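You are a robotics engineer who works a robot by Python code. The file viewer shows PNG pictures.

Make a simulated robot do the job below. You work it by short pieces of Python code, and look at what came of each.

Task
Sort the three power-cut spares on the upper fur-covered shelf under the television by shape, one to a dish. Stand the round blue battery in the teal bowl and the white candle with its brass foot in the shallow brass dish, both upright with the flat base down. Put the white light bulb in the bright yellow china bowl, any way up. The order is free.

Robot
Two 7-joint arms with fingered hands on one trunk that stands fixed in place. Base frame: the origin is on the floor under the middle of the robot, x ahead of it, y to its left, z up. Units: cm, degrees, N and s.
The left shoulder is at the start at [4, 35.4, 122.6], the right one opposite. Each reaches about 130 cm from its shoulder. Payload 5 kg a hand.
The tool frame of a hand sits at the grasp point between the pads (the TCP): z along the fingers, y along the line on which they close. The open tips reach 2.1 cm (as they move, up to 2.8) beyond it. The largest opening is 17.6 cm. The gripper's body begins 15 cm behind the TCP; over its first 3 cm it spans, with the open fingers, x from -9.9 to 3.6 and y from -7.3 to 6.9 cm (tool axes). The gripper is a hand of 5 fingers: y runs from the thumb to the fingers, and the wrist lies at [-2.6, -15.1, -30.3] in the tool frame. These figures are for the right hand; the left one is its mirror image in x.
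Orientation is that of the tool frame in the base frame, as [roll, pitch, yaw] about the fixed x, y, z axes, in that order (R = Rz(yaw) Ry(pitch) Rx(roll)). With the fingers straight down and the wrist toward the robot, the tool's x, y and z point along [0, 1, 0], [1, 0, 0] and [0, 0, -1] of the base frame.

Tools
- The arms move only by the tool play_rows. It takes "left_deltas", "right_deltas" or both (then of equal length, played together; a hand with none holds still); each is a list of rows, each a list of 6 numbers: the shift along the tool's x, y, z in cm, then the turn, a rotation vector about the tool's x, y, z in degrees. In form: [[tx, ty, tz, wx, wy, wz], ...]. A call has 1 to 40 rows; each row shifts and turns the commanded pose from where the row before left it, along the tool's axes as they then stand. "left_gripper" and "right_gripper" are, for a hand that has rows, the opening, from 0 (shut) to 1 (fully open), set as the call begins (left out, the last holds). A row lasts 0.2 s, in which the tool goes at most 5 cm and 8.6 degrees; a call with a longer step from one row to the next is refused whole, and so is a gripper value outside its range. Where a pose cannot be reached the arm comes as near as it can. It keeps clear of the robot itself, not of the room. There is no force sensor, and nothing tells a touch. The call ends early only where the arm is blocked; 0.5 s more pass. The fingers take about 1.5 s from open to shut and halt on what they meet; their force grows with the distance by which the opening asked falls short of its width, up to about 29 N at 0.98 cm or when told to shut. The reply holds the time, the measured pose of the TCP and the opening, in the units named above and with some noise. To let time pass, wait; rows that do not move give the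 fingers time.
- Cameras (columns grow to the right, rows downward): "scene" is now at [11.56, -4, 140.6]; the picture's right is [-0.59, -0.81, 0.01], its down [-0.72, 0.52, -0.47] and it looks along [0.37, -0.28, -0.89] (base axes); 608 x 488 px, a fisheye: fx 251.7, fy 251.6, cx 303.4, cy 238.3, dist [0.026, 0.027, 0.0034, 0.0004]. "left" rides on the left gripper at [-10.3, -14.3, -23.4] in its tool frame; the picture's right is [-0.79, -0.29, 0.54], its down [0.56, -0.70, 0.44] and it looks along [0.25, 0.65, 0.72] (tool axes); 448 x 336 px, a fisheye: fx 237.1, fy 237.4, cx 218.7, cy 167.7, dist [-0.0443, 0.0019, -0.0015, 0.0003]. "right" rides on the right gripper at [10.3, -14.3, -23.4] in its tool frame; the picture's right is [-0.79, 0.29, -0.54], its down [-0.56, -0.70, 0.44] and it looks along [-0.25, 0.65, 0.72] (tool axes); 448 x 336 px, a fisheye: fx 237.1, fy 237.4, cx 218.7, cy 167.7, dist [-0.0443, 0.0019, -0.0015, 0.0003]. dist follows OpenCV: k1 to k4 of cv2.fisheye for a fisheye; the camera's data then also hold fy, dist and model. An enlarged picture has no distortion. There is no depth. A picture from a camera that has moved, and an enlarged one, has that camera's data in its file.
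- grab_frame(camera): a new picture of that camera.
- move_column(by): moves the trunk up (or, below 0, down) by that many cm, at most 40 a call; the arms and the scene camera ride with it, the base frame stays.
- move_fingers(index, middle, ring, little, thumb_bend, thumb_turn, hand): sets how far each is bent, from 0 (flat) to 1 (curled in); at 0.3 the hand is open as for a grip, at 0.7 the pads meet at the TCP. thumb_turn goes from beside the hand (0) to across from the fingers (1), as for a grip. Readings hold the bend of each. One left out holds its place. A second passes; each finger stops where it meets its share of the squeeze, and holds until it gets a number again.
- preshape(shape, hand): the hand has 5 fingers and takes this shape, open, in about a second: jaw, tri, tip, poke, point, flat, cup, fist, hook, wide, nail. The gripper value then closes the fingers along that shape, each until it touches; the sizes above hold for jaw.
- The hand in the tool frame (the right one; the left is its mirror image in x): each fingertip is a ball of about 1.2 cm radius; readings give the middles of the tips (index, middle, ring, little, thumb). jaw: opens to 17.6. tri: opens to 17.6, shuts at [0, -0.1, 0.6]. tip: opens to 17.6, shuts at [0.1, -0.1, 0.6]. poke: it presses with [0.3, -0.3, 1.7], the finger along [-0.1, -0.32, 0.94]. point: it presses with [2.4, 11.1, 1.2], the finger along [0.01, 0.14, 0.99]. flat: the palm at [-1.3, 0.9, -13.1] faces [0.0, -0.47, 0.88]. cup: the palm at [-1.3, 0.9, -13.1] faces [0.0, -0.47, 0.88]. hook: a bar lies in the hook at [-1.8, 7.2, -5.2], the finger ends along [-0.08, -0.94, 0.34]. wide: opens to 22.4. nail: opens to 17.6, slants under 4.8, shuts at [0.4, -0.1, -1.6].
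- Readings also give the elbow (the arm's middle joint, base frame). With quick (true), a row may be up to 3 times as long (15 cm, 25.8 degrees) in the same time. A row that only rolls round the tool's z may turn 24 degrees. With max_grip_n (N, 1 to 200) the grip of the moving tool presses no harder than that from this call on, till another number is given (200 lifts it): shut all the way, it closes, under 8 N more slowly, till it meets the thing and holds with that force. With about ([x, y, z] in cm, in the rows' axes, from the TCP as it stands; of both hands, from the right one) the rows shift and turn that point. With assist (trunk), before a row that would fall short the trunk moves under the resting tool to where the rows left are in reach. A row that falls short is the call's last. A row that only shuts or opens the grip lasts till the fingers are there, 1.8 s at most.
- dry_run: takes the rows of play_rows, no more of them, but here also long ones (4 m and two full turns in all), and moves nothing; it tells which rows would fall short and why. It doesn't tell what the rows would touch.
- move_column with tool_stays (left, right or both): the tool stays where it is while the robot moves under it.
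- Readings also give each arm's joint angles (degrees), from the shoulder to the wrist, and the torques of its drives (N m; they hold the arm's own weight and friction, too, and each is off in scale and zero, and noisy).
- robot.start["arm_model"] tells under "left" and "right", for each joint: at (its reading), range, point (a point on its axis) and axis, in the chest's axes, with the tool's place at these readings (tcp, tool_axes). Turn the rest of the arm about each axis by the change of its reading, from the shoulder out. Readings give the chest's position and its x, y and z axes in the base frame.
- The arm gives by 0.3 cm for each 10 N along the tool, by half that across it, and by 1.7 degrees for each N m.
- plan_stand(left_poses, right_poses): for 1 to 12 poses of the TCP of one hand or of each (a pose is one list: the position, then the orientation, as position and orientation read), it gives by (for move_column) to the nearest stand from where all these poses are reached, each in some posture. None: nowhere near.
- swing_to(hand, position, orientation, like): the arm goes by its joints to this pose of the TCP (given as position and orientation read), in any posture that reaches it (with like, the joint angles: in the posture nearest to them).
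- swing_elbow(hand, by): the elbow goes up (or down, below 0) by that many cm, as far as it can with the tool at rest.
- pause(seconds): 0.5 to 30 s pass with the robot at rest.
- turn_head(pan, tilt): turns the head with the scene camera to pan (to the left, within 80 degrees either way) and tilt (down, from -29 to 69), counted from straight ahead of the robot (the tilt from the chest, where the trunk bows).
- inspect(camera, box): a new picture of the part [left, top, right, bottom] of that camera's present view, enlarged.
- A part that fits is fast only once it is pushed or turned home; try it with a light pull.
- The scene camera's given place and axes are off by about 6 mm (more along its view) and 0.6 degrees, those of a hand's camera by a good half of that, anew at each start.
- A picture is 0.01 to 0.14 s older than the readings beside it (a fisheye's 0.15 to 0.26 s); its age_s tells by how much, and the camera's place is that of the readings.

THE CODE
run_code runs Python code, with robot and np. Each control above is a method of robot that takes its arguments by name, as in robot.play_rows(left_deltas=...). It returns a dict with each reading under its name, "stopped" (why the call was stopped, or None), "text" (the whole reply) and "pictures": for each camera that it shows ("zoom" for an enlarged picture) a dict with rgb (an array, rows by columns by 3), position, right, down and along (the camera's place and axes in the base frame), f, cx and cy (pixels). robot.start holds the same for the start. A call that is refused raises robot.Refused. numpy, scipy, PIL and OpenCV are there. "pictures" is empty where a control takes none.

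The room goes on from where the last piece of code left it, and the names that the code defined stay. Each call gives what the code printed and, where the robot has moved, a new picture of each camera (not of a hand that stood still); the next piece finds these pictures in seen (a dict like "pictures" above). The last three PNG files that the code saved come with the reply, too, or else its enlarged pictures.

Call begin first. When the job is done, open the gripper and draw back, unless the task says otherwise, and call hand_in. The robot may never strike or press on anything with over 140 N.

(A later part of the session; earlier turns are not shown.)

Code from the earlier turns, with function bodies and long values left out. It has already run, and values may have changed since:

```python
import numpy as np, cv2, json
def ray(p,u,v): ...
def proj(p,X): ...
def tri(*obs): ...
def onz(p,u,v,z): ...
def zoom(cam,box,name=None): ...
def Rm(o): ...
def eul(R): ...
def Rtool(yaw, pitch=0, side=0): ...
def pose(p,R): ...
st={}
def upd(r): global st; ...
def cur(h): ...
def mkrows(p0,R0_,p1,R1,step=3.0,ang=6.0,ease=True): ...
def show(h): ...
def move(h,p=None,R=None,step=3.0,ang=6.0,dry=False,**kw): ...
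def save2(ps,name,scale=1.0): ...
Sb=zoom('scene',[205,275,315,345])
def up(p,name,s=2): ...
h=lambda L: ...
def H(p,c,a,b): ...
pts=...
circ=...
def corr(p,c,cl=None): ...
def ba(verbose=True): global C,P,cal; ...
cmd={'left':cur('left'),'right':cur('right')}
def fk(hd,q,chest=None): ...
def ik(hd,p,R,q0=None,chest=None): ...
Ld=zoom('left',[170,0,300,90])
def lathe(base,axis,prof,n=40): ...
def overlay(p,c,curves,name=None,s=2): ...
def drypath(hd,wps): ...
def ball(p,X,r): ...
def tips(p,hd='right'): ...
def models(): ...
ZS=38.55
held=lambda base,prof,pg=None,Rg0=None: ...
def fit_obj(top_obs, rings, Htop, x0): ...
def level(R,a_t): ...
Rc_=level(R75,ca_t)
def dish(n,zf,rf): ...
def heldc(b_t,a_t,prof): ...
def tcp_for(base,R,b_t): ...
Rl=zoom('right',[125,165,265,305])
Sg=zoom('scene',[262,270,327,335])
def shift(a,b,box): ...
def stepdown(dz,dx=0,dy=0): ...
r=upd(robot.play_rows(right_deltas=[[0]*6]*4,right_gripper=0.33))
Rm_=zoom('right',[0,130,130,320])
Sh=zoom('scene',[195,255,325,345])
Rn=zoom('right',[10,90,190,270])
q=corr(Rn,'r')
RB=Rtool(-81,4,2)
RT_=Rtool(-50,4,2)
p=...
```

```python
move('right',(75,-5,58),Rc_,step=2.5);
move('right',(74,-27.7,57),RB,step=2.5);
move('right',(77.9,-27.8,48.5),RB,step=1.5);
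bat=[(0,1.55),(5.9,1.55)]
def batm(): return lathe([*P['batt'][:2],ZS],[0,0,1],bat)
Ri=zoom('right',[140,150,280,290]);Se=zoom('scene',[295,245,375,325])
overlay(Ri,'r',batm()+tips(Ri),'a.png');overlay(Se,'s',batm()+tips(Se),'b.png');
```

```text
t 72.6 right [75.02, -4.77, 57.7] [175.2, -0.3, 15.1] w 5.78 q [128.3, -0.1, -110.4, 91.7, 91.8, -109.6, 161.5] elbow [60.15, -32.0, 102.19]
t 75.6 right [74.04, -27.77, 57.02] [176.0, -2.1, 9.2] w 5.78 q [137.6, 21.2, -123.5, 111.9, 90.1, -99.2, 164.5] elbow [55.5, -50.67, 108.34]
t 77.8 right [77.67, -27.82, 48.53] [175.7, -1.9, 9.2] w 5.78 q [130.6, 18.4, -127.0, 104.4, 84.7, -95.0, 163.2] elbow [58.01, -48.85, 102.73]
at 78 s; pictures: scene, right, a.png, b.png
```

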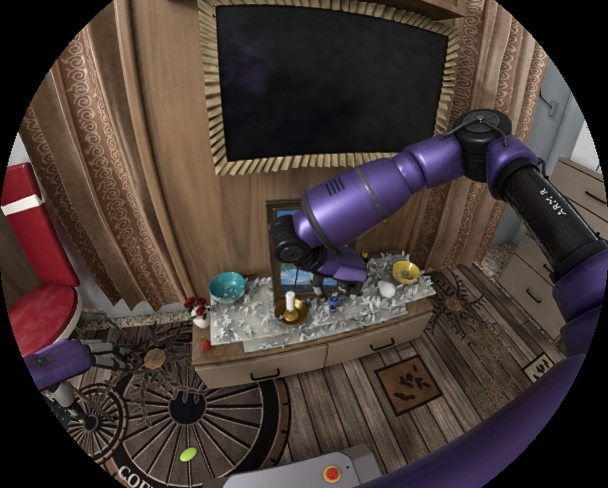

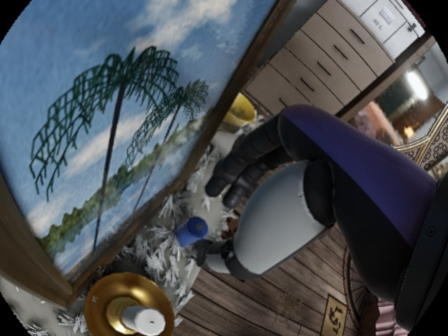

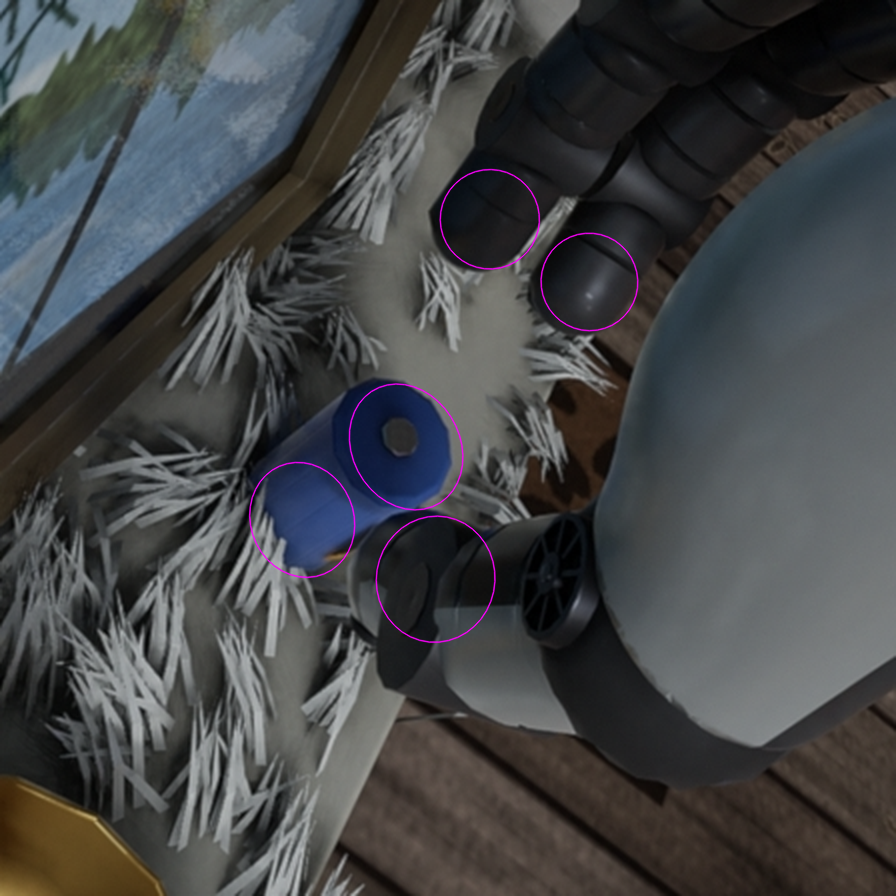

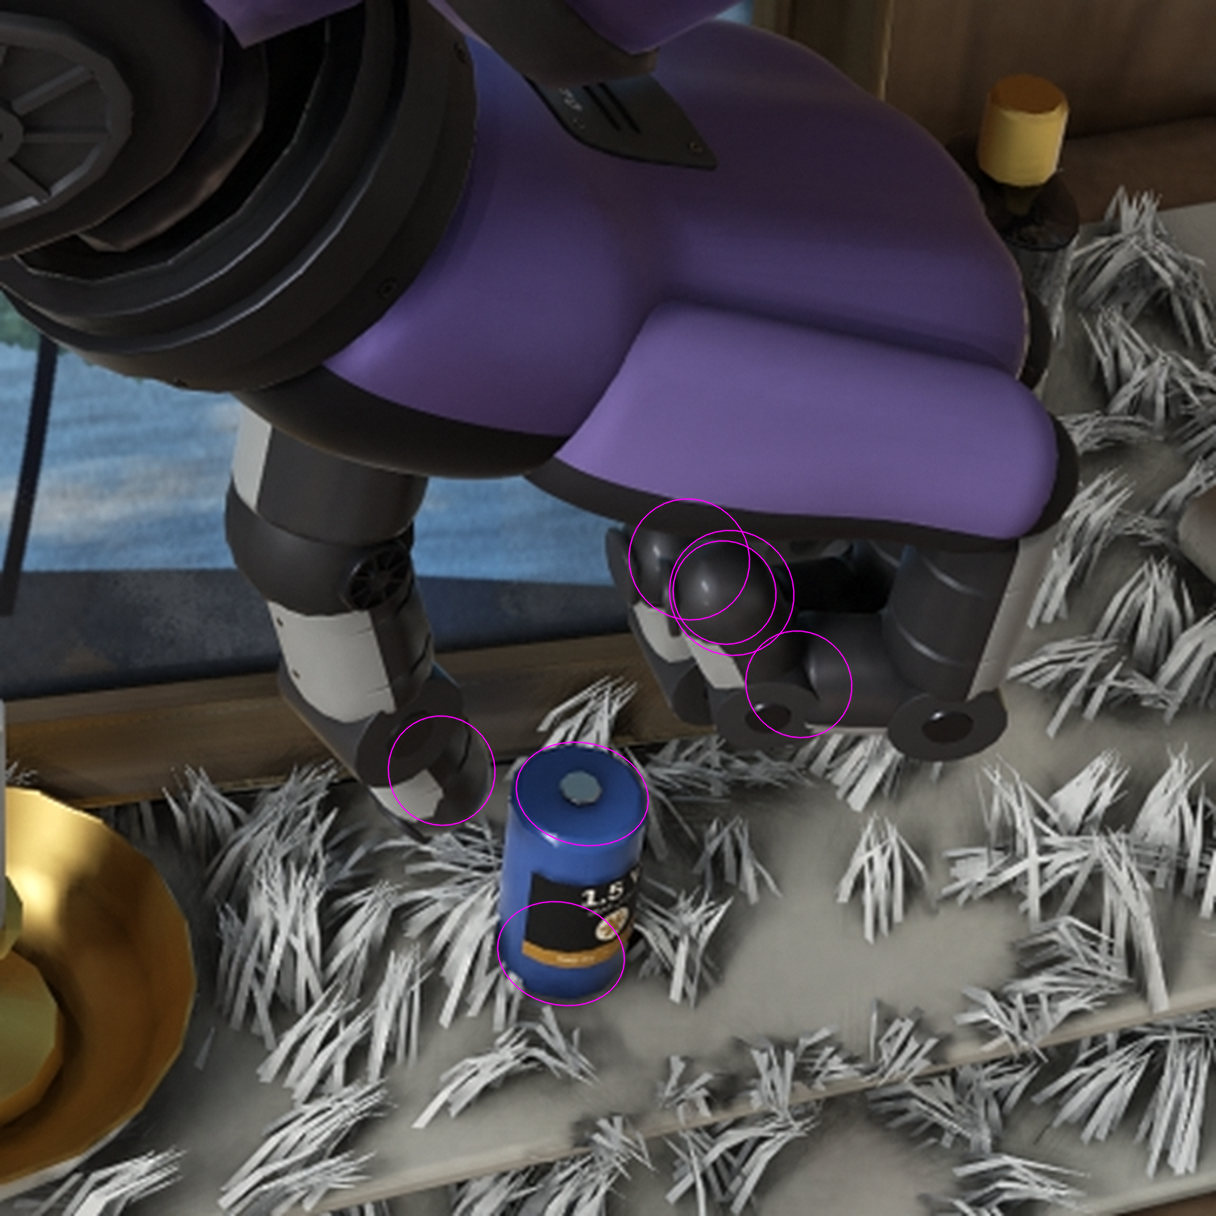

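```python
print(onz(corr(Ri,'r'),200,218,44.62))
upd(robot.play_rows(right_deltas=[[0]*6]*2,right_gripper=0.29,max_grip_n=6))
move('right',(78.05,-27.75,43.3),RB,step=1.0);
print(st['right_fingertips'],st['right_joint torques'])
Ri=zoom('right',[150,150,280,280]);Se=zoom('scene',[295,255,375,335])
overlay(Ri,'r',batm()+tips(Ri),'a.png');overlay(Se,'s',batm()+tips(Se),'b.png');
```

```text
[ 78.25 -27.69  44.62]
t 81.3 right [78.07, -27.84, 43.28] [175.7, -2.1, 9.2] w 5.27 q [125.4, 17.7, -127.6, 102.0, 81.0, -93.8, 164.4] elbow [59.31, -48.07, 98.46]
[[1.48, 3.68, 0.64], [-1.49, 3.9, 0.7], [-4.29, -1.29, -9.72], [-6.41, -1.37, -10.75], [-0.07, -3.92, 0.51]] [63.73, 1.52, 20.94, -6.77, -1.92, -5.21, -0.52]
at 81 s; pictures: scene, right, a.png, b.png
```

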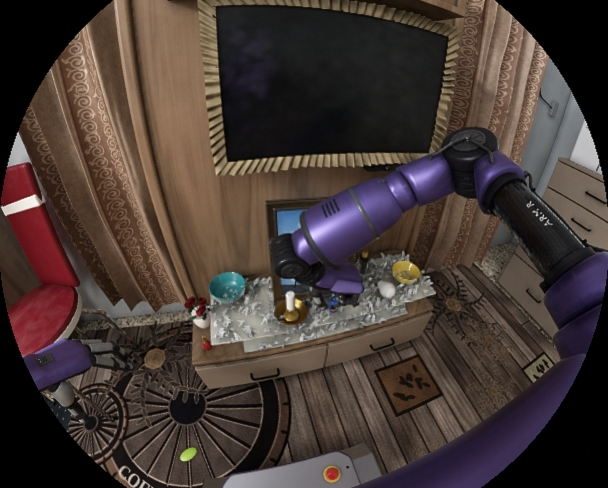

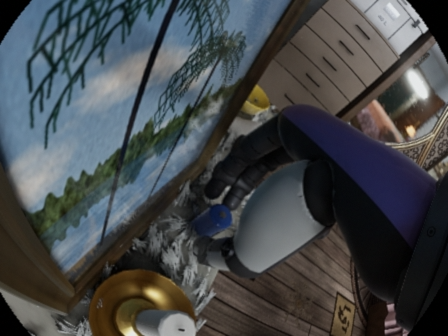

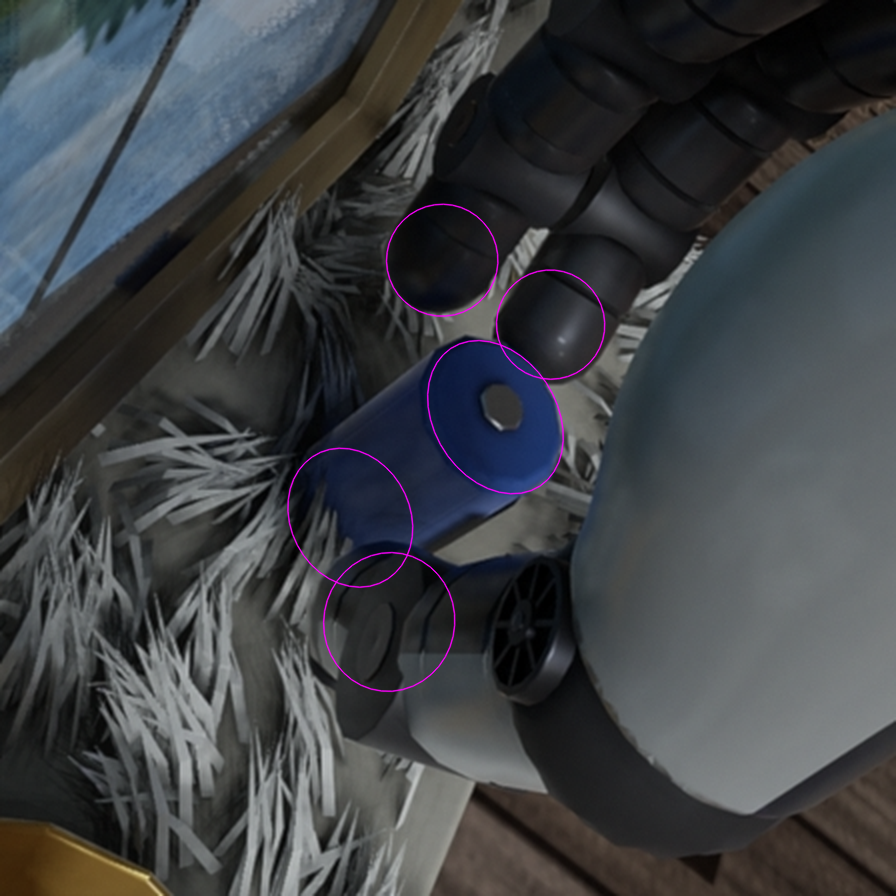

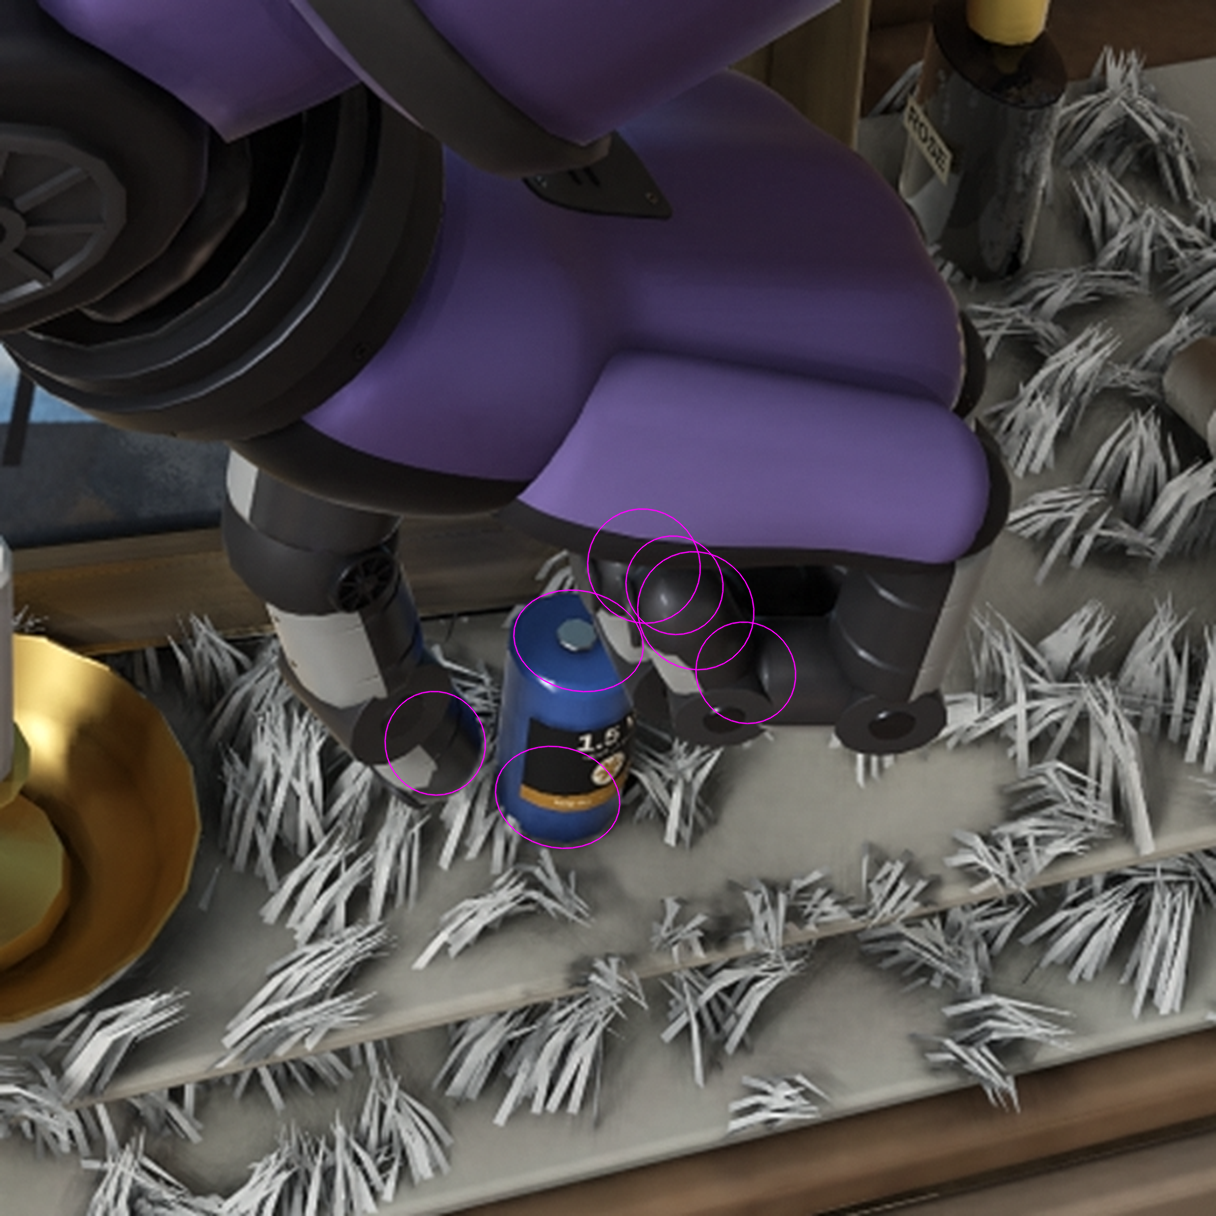

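```python
stepdown(0.4)
r=upd(robot.play_rows(right_deltas=[[0]*6]*10,right_gripper=0.0,max_grip_n=7));print(r['right_fingertips'],r['right_grip_width'])
r=upd(robot.play_rows(right_deltas=[[0]*6]*4,right_gripper=0.0,max_grip_n=15));print(r['right_fingertips'],r['right_grip_width'])
Ri=zoom('right',[150,150,280,280])
pg,Rg_=cur('right');bb_t=Rg_.T@(np.array([78.0,-27.75,ZS])-pg);ba_t=Rg_.T@np.array([0,0,1.])
move('right',(77.9,-27.75,45),RB,step=0.7);
move('right',(77,-27.75,50),RB,step=1.3);
print(st['right_fingertips'],st['right_joint torques'])
Rk=zoom('right',[150,150,280,280]);Sf=zoom('scene',[305,265,365,325])
overlay(Ri,'r',lathe([78,-27.75,ZS],[0,0,1],bat),'c.png')
overlay(Rk,'r',heldc(bb_t,ba_t,bat),'a.png');overlay(Sf,'s',heldc(bb_t,ba_t,bat),'b.png');
```

```text
[[1.49, 2.05, 0.74], [-1.5, 2.28, 0.66], [-4.45, -0.91, -11.22], [-6.4, -1.16, -12.15], [-0.03, -2.86, 0.52]] 2.28
[[1.55, 1.98, 0.68], [-1.49, 2.22, 0.66], [-4.35, -0.75, -11.44], [-6.39, -0.93, -12.34], [0.09, -2.68, 0.55]] 2.18
t 88.0 right [77.97, -27.78, 45.03] [175.6, -2.1, 9.2] w 2.15 q [126.6, 18.4, -126.6, 103.0, 81.6, -94.9, 164.2] elbow [59.05, -48.14, 99.72]
t 89.9 right [76.97, -27.82, 50.01] [175.6, -2.1, 9.2] w 2.02 q [130.0, 19.8, -124.6, 105.9, 84.2, -97.5, 163.6] elbow [57.78, -49.49, 102.93]
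[[1.55, 1.98, 0.68], [-1.62, 2.24, 0.69], [-4.35, -0.75, -11.44], [-6.48, -0.87, -12.33], [0.09, -2.68, 0.55]] [61.43, -0.49, 22.7, -7.89, -2.03, -5.22, -0.45]
at 90 s; pictures: scene, right, c.png, a.png, b.png
```

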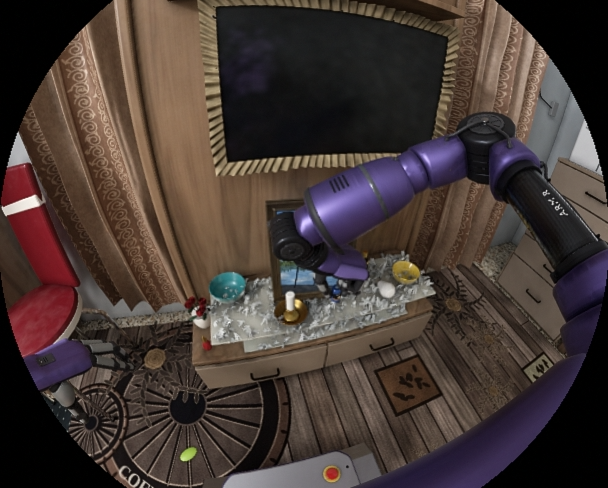

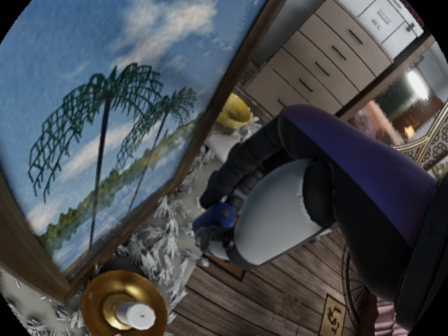

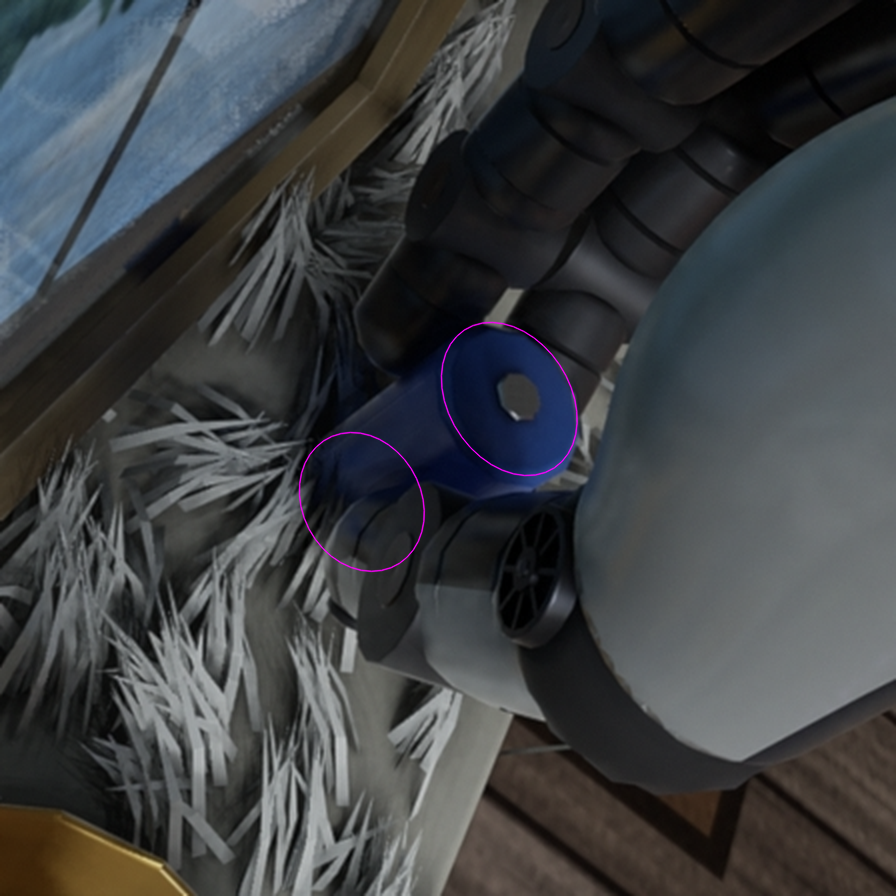

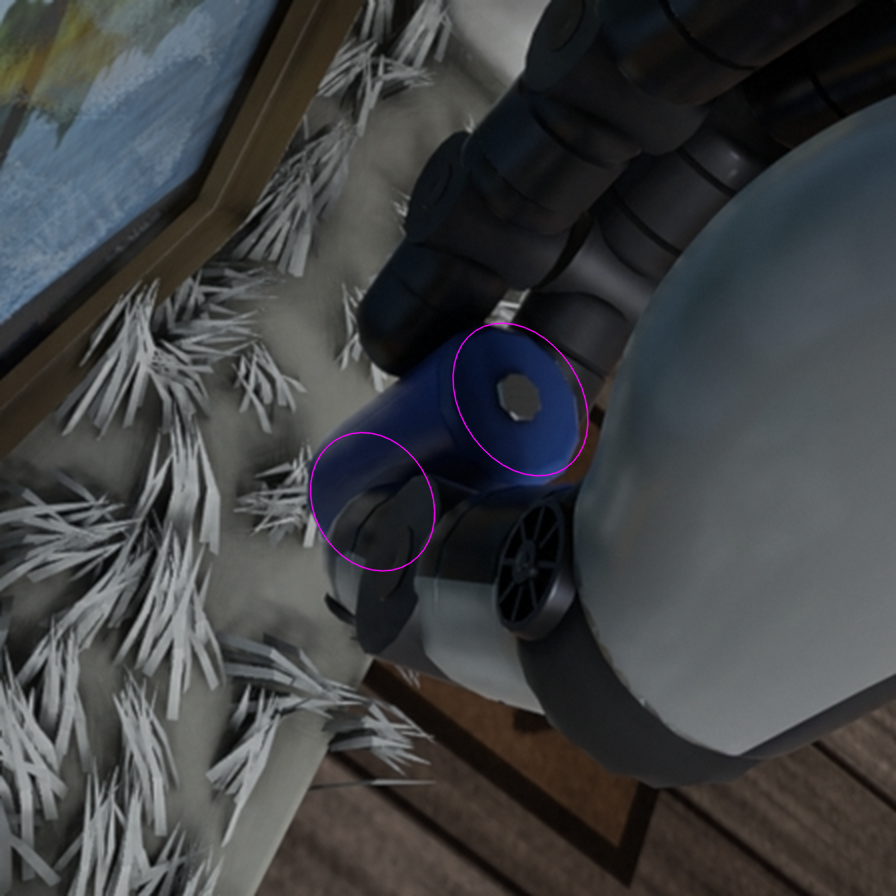

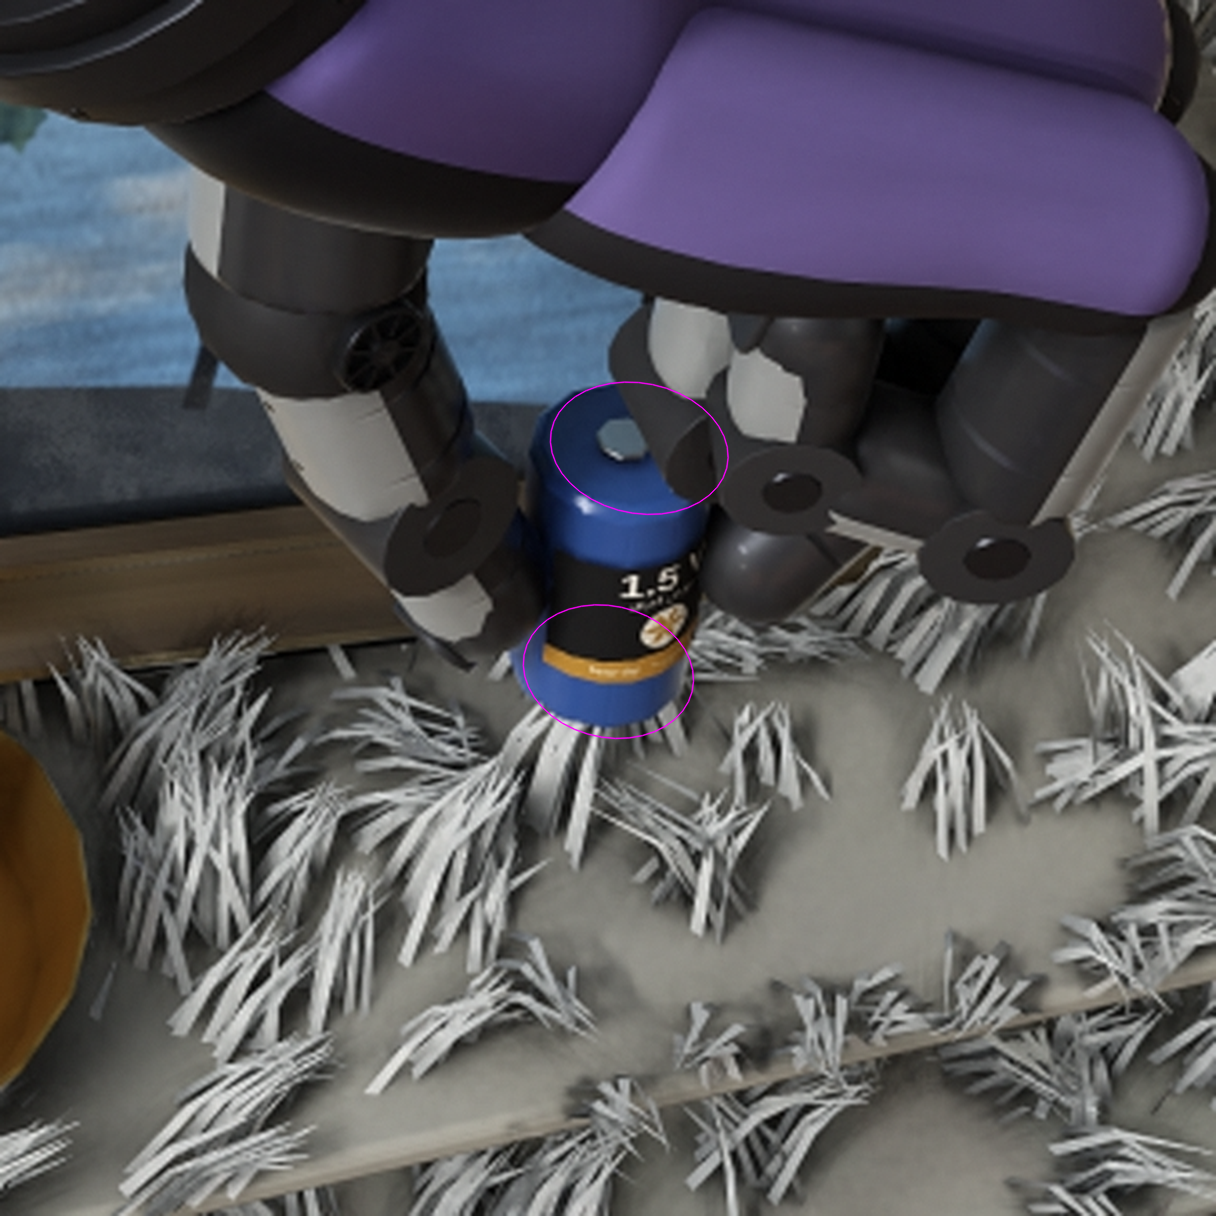

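```python
move('right',(73.5,-27.7,59),RB,step=2);
move('right',(73.5,-4,59),Rtool(-60,4,2),step=2.5);
move('right',(82,9,56),RT_,step=2.2);
move('right',(92.5,8.5,52),RT_,step=1.8);
print(st['right_fingertips'],st['right_joint torques'])
Rk=zoom('right',[110,150,290,330]);Sf=zoom('scene',[195,245,275,325])
overlay(Rk,'r',heldc(bb_t,ba_t,bat)+dish('teal',39,3.8),'a.png');overlay(Sf,'s',heldc(bb_t,ba_t,bat)+dish('teal',39,3.8),'b.png');
```

```text
t 92.0 right [73.66, -27.59, 59.09] [175.7, -2.1, 9.2] w 2.02 q [139.1, 22.3, -121.1, 112.7, 91.3, -101.8, 163.9] elbow [55.19, -51.42, 108.14]
t 95.2 right [73.55, -4.11, 59.21] [175.7, -2.3, 30.1] w 2.02 q [137.0, 1.0, -113.9, 102.6, 89.5, -100.2, 155.9] elbow [58.42, -32.71, 107.82]
t 97.9 right [82.17, 8.91, 56.06] [175.6, -1.8, 39.9] w 2.02 q [117.0, -7.5, -99.9, 80.0, 65.2, -109.5, 134.8] elbow [60.67, -25.19, 92.62]
t 100.4 right [92.34, 8.63, 51.94] [175.7, -2.0, 40.1] w 2.01 q [110.0, -10.2, -97.2, 62.0, 54.0, -103.4, 121.2] elbow [60.19, -22.83, 87.13]
[[1.55, 1.98, 0.68], [-1.62, 2.24, 0.69], [-4.35, -0.75, -11.44], [-6.48, -0.87, -12.33], [-0.12, -2.56, 0.54]] [70.44, -2.43, 23.13, -2.02, -5.18, -2.44, -0.43]
at 100 s; pictures: scene, right, a.png, b.png
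```

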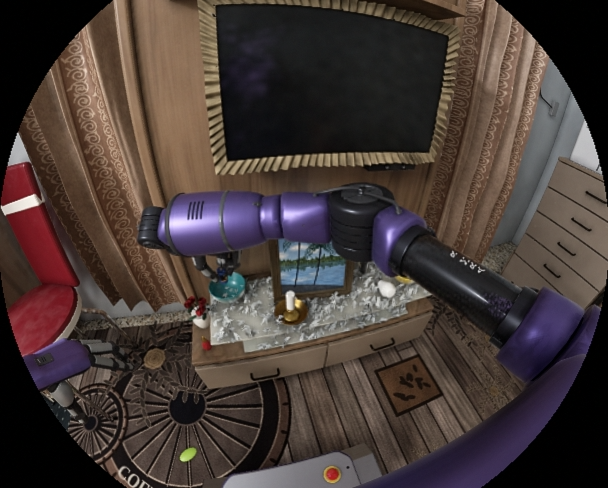

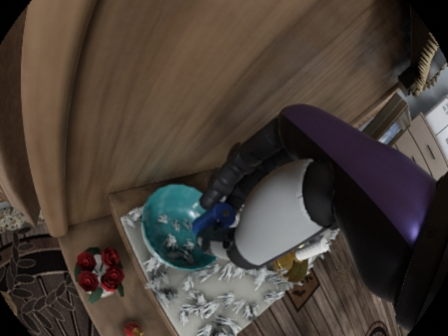

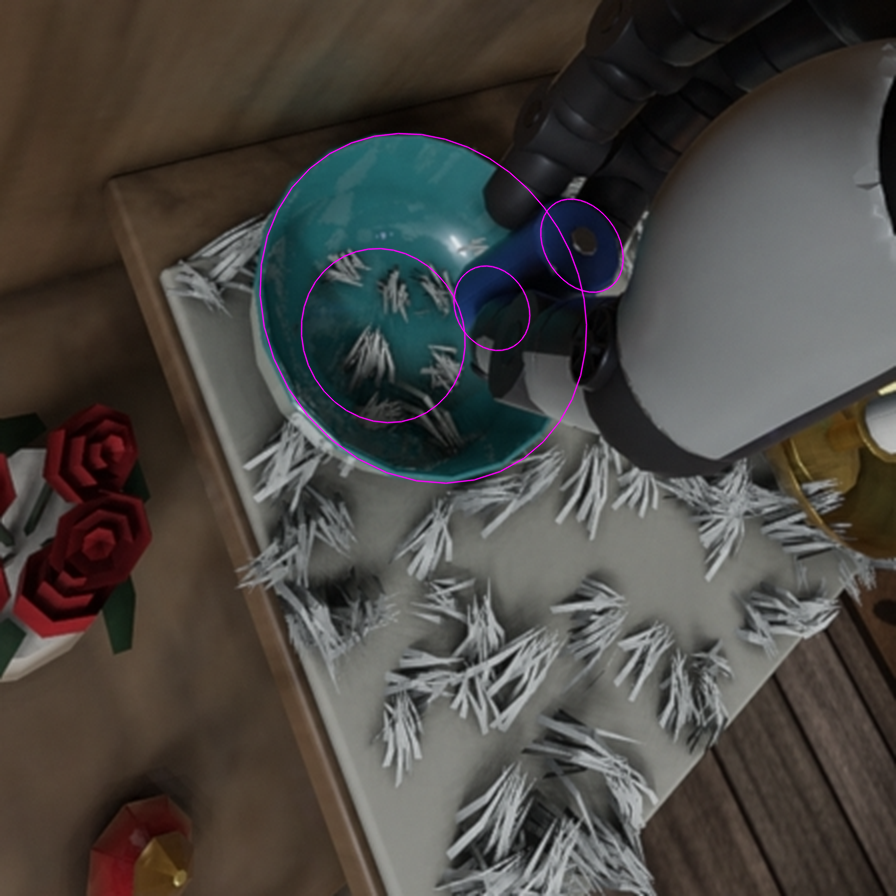

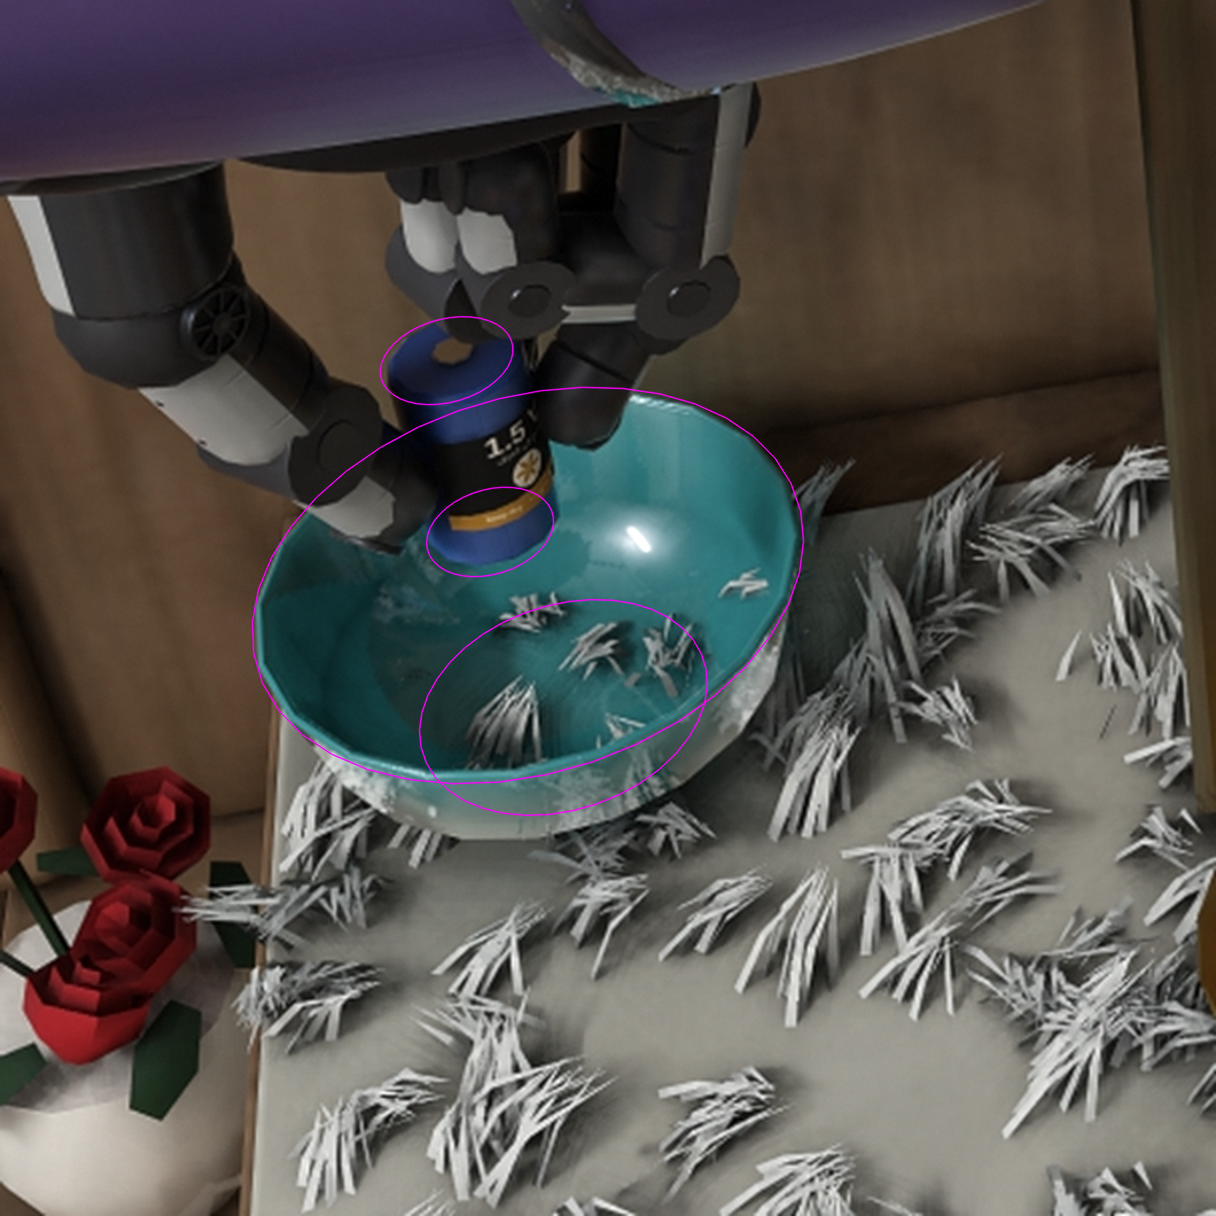

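```python
move('right',tcp_for((94.0,8.2,45.5),RT_,bb_t),RT_,step=1.0);
move('right',tcp_for((94.0,8.2,40.3),RT_,bb_t),RT_,step=1.0);
A0=zoom('right',[150,150,280,280]);B0=zoom('scene',[200,255,260,315]);print(st['right_joint torques'])
t0=np.array(st['right_joint torques'])
for i in range(3):
    stepdown(0.35)
    a=zoom('right',[150,150,280,280]);b=zoom('scene',[200,255,260,315])
    s1=shift(A0['rgb'],a['rgb'],(243,183,277,217))
    print(cmd['right'][0].round(2),st['right_position'],'nub',s1,(np.array(st['right_joint torques'])-t0).round(1),st['right_grip_width'])
    if np.hypot(*s1[:2])>1.5: break
overlay(a,'r',heldc(bb_t,ba_t,bat)+dish('teal',39,3.8),'a.png');overlay(b,'s',heldc(bb_t,ba_t,bat)+dish('teal',39,3.8),'b.png');
```

```text
t 102.1 right [94.08, 8.32, 49.72] [175.7, -2.0, 40.1] w 2.02 q [107.0, -10.8, -95.2, 58.4, 49.7, -102.4, 118.5] elbow [59.54, -22.71, 84.43]
t 104.2 right [94.23, 8.06, 44.46] [175.6, -2.1, 39.9] w 2.09 q [103.2, -11.5, -96.3, 56.2, 46.9, -99.9, 119.3] elbow [59.0, -21.85, 81.3]
[71.56, -7.53, 21.14, -0.2, -5.22, -2.28, -0.51]
[94.11  8.17 44.26] [94.19, 8.09, 44.11] nub (-0.0, 0.0, 1.0) [0.3 0.2 0.2 1.1 0.1 0.  0.2] 2.09
[94.11  8.17 43.91] [94.24, 8.23, 43.74] nub (-0.0, -0.0, 0.99) [-0.5  0.8 -1.2  0.2 -0.   0.1  0.1] 2.09
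[94.11  8.17 43.56] [94.14, 8.13, 43.52] nub (-0.0, -0.0, 0.99) [-0.6  0.5 -0.2  0.   0.   0.1  0.1] 2.09
at 106 s; pictures: scene, right, a.png, b.png
```

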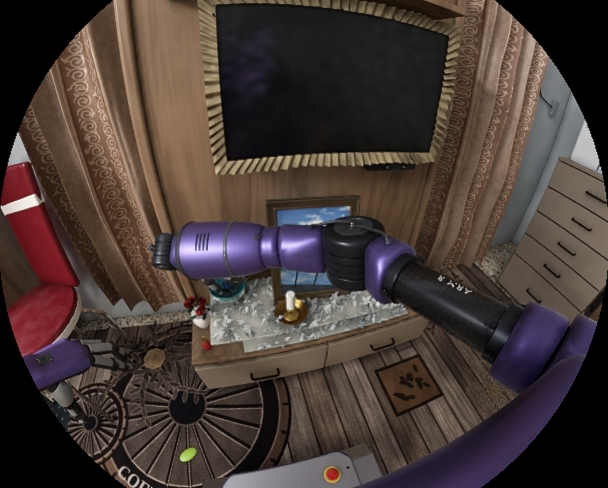

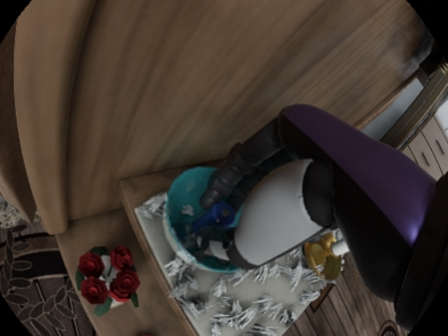

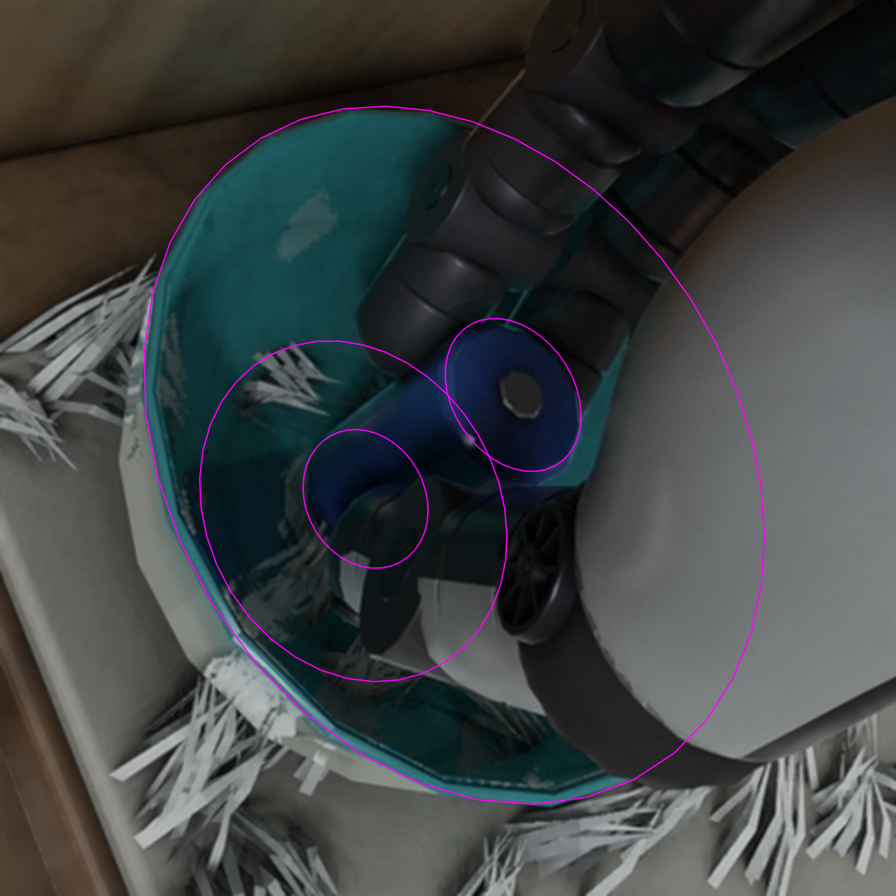

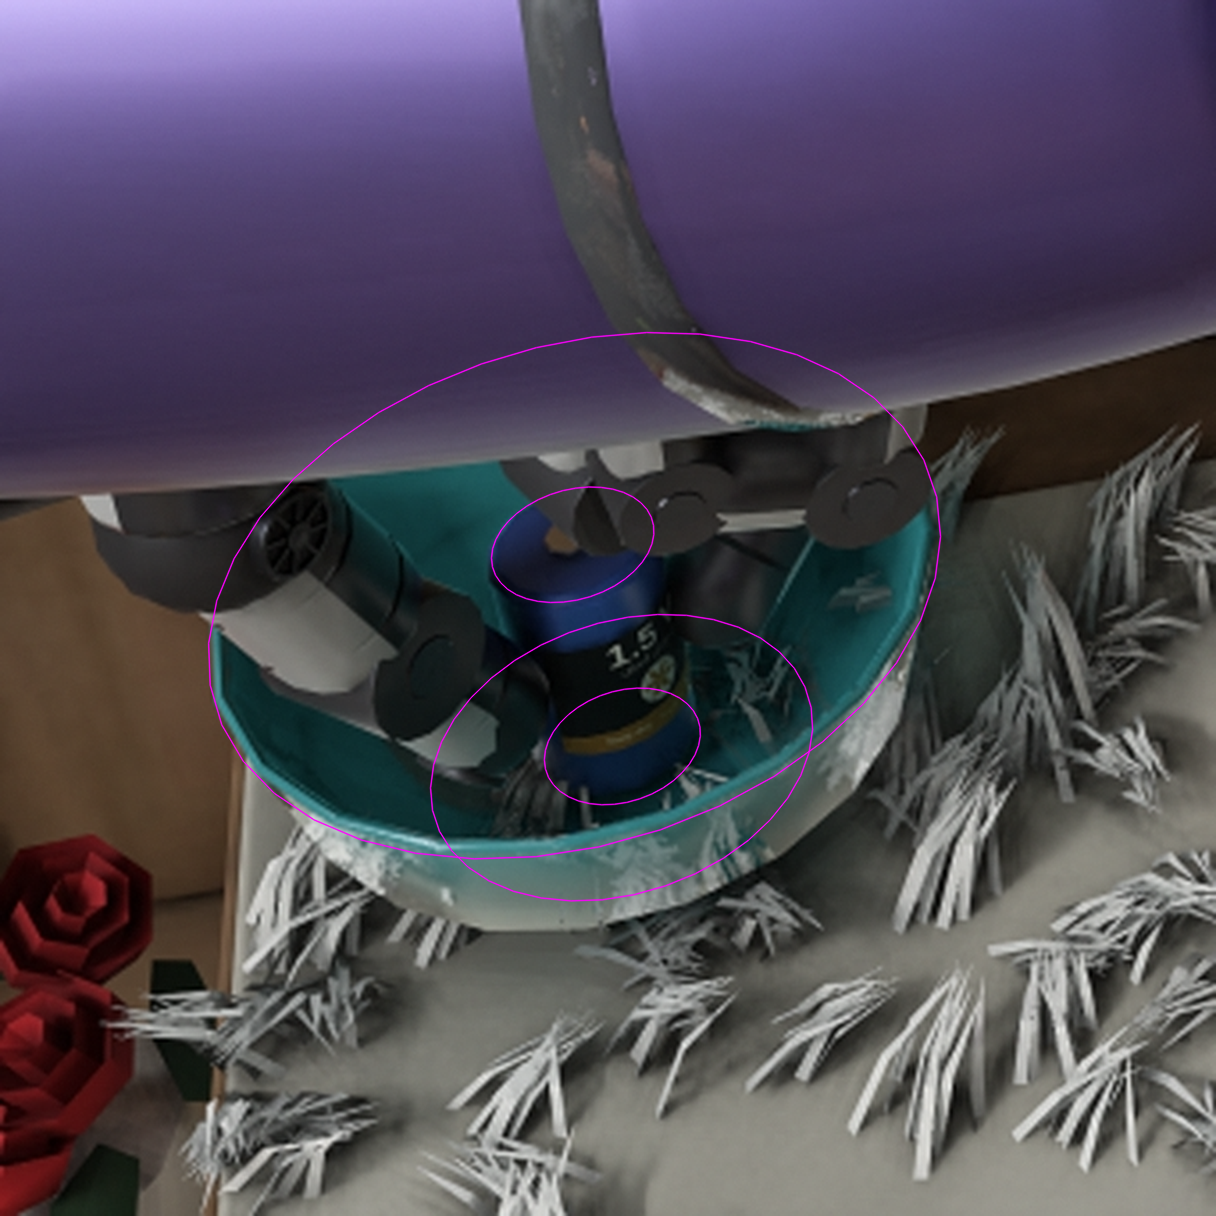

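```python
for i in range(5):
    stepdown(0.2)
    a=zoom('right',[150,150,280,280])
    s1=shift(A0['rgb'],a['rgb'],(243,183,277,217));dt=np.array(st['right_joint torques'])-t0
    print(cmd['right'][0].round(2),st['right_position'],'nub',s1,dt.round(1),st['right_grip_width'])
    if np.hypot(*s1[:2])>1.5 or dt[4]>0.5: break
b=zoom('scene',[200,255,260,315])
```

```text
[94.11  8.17 43.36] [94.21, 8.08, 43.25] nub (-0.0, -0.1, 0.99) [-0.5  0.2 -0.6  1.4  0.1  0.1  0.2] 2.07
[94.11  8.17 43.16] [94.22, 8.13, 43.21] nub (-0.4, -0.5, 0.95) [-2.2 -0.3 -0.9  0.4  0.4  0.3  0.2] 2.08
[94.11  8.17 42.96] [94.11, 8.14, 43.23] nub (-0.0, -0.7, 0.97) [-4.5  1.  -1.8  0.1  0.6  0.2  0.1] 2.1
at 108 s; pictures: scene, right, 181_zoom.png, 183_zoom.png, 184_zoom.png
```

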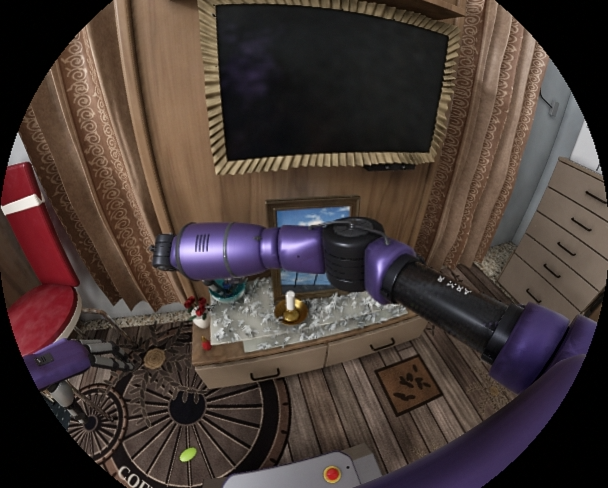

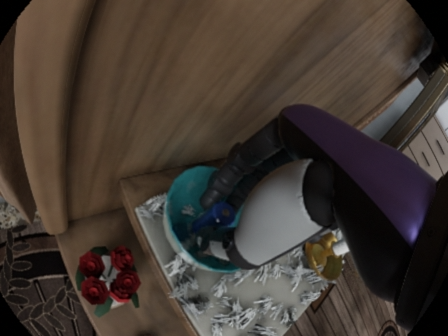

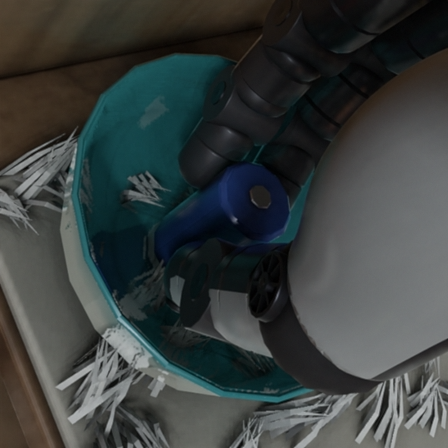

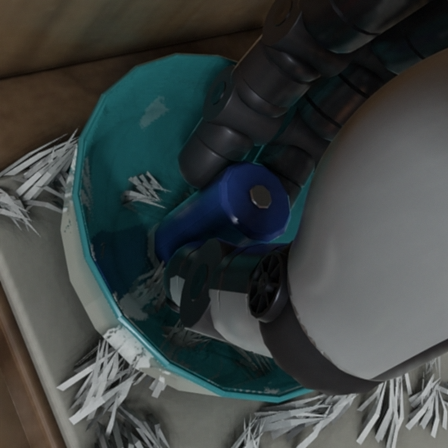

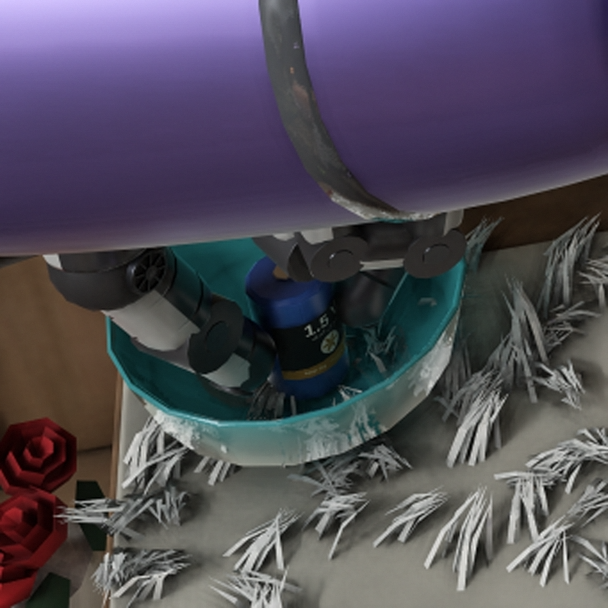

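```python
stepdown(-0.1)
upd(robot.play_rows(right_deltas=[[0]*6]*3,right_gripper=0.0,max_grip_n=5))
upd(robot.play_rows(right_deltas=[[0]*6]*4,right_gripper=0.17))
r=upd(robot.play_rows(right_deltas=[[0]*6]*4,right_gripper=0.23));print(r['right_fingertips'],r['right_grip_width'],st['right_position'],(np.array(st['right_joint torques'])-t0).round(1))
a=zoom('right',[150,150,280,280]);b=zoom('scene',[200,255,260,315])
```

```text
[[1.58, 3.19, 0.72], [-1.52, 3.34, 0.63], [-4.34, -1.26, -9.79], [-6.42, -1.32, -10.81], [0.0, -3.18, 0.5]] 4.13 [94.23, 8.14, 43.23] [-3.5 -0.6 -1.7  1.8  0.7  0.3  0. ]
at 112 s; pictures: scene, right, 190_zoom.png, 191_zoom.png
```

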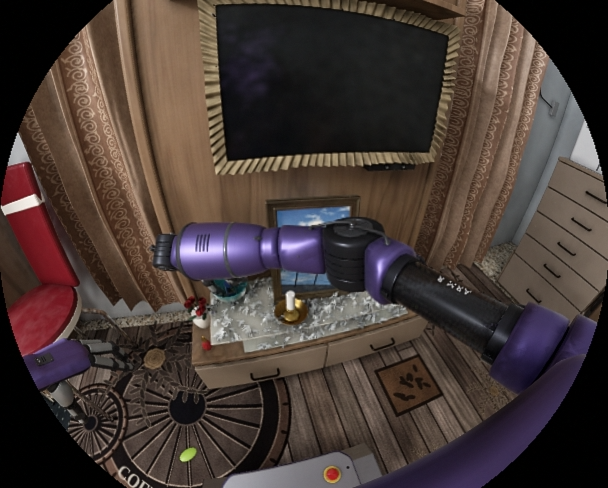

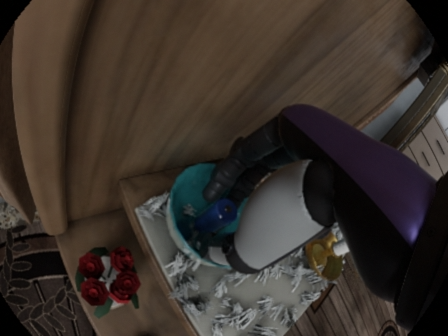

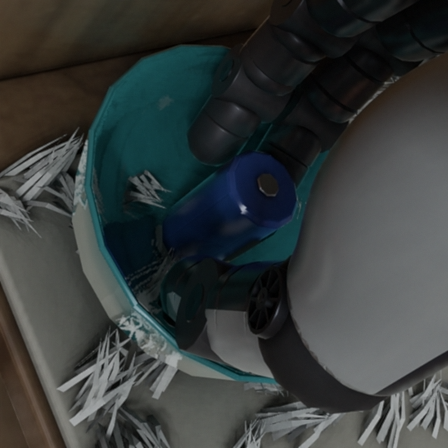

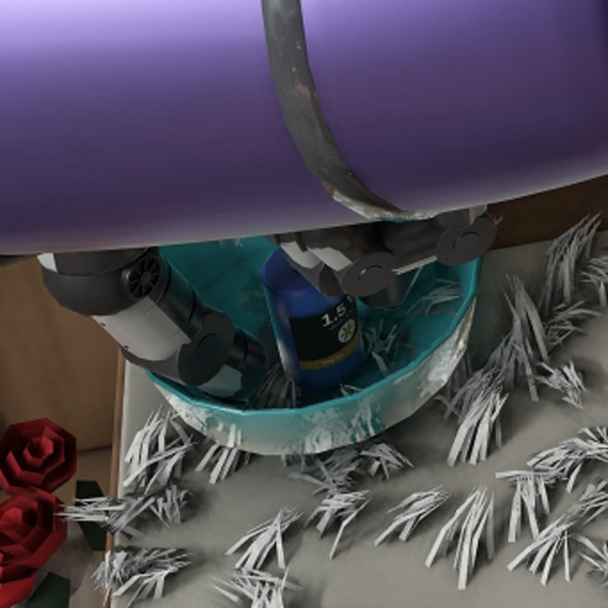

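```python
p=cmd['right'][0].copy()
move('right',p+[0,0,1.5],RT_,step=0.4);
a=zoom('right',[150,150,280,280]);up(a,'a.png')
print((np.array(st['right_joint torques'])-t0).round(1))
move('right',p+[0,0,4.5],RT_,step=0.7);
move('right',p+[-1,0,10],RT_,step=1.5);
a=zoom('right',[120,160,260,300]);b=zoom('scene',[200,255,260,315])
overlay(a,'r',dish('teal',39,3.8),'b.png');overlay(b,'s',dish('teal',39,3.8),'c.png');
```

```text
t 114.0 right [94.1, 8.01, 44.46] [175.7, -2.0, 39.9] w 3.91 q [102.9, -11.4, -95.8, 56.2, 46.2, -100.1, 119.0] elbow [59.12, -21.9, 81.41]
[-0.9  1.  -1.4  1.6  0.  -0.1  0.2]
t 116.1 right [94.21, 8.27, 47.52] [175.6, -2.1, 40.0] w 4.2 q [104.4, -11.0, -94.1, 57.6, 46.5, -102.1, 118.3] elbow [59.26, -22.3, 82.49]
t 117.8 right [93.09, 7.96, 53.09] [175.7, -2.1, 39.9] w 4.2 q [107.7, -9.5, -91.8, 61.9, 48.4, -106.1, 118.2] elbow [59.95, -23.49, 85.28]
at 118 s; pictures: scene, right, a.png, b.png, c.png
```

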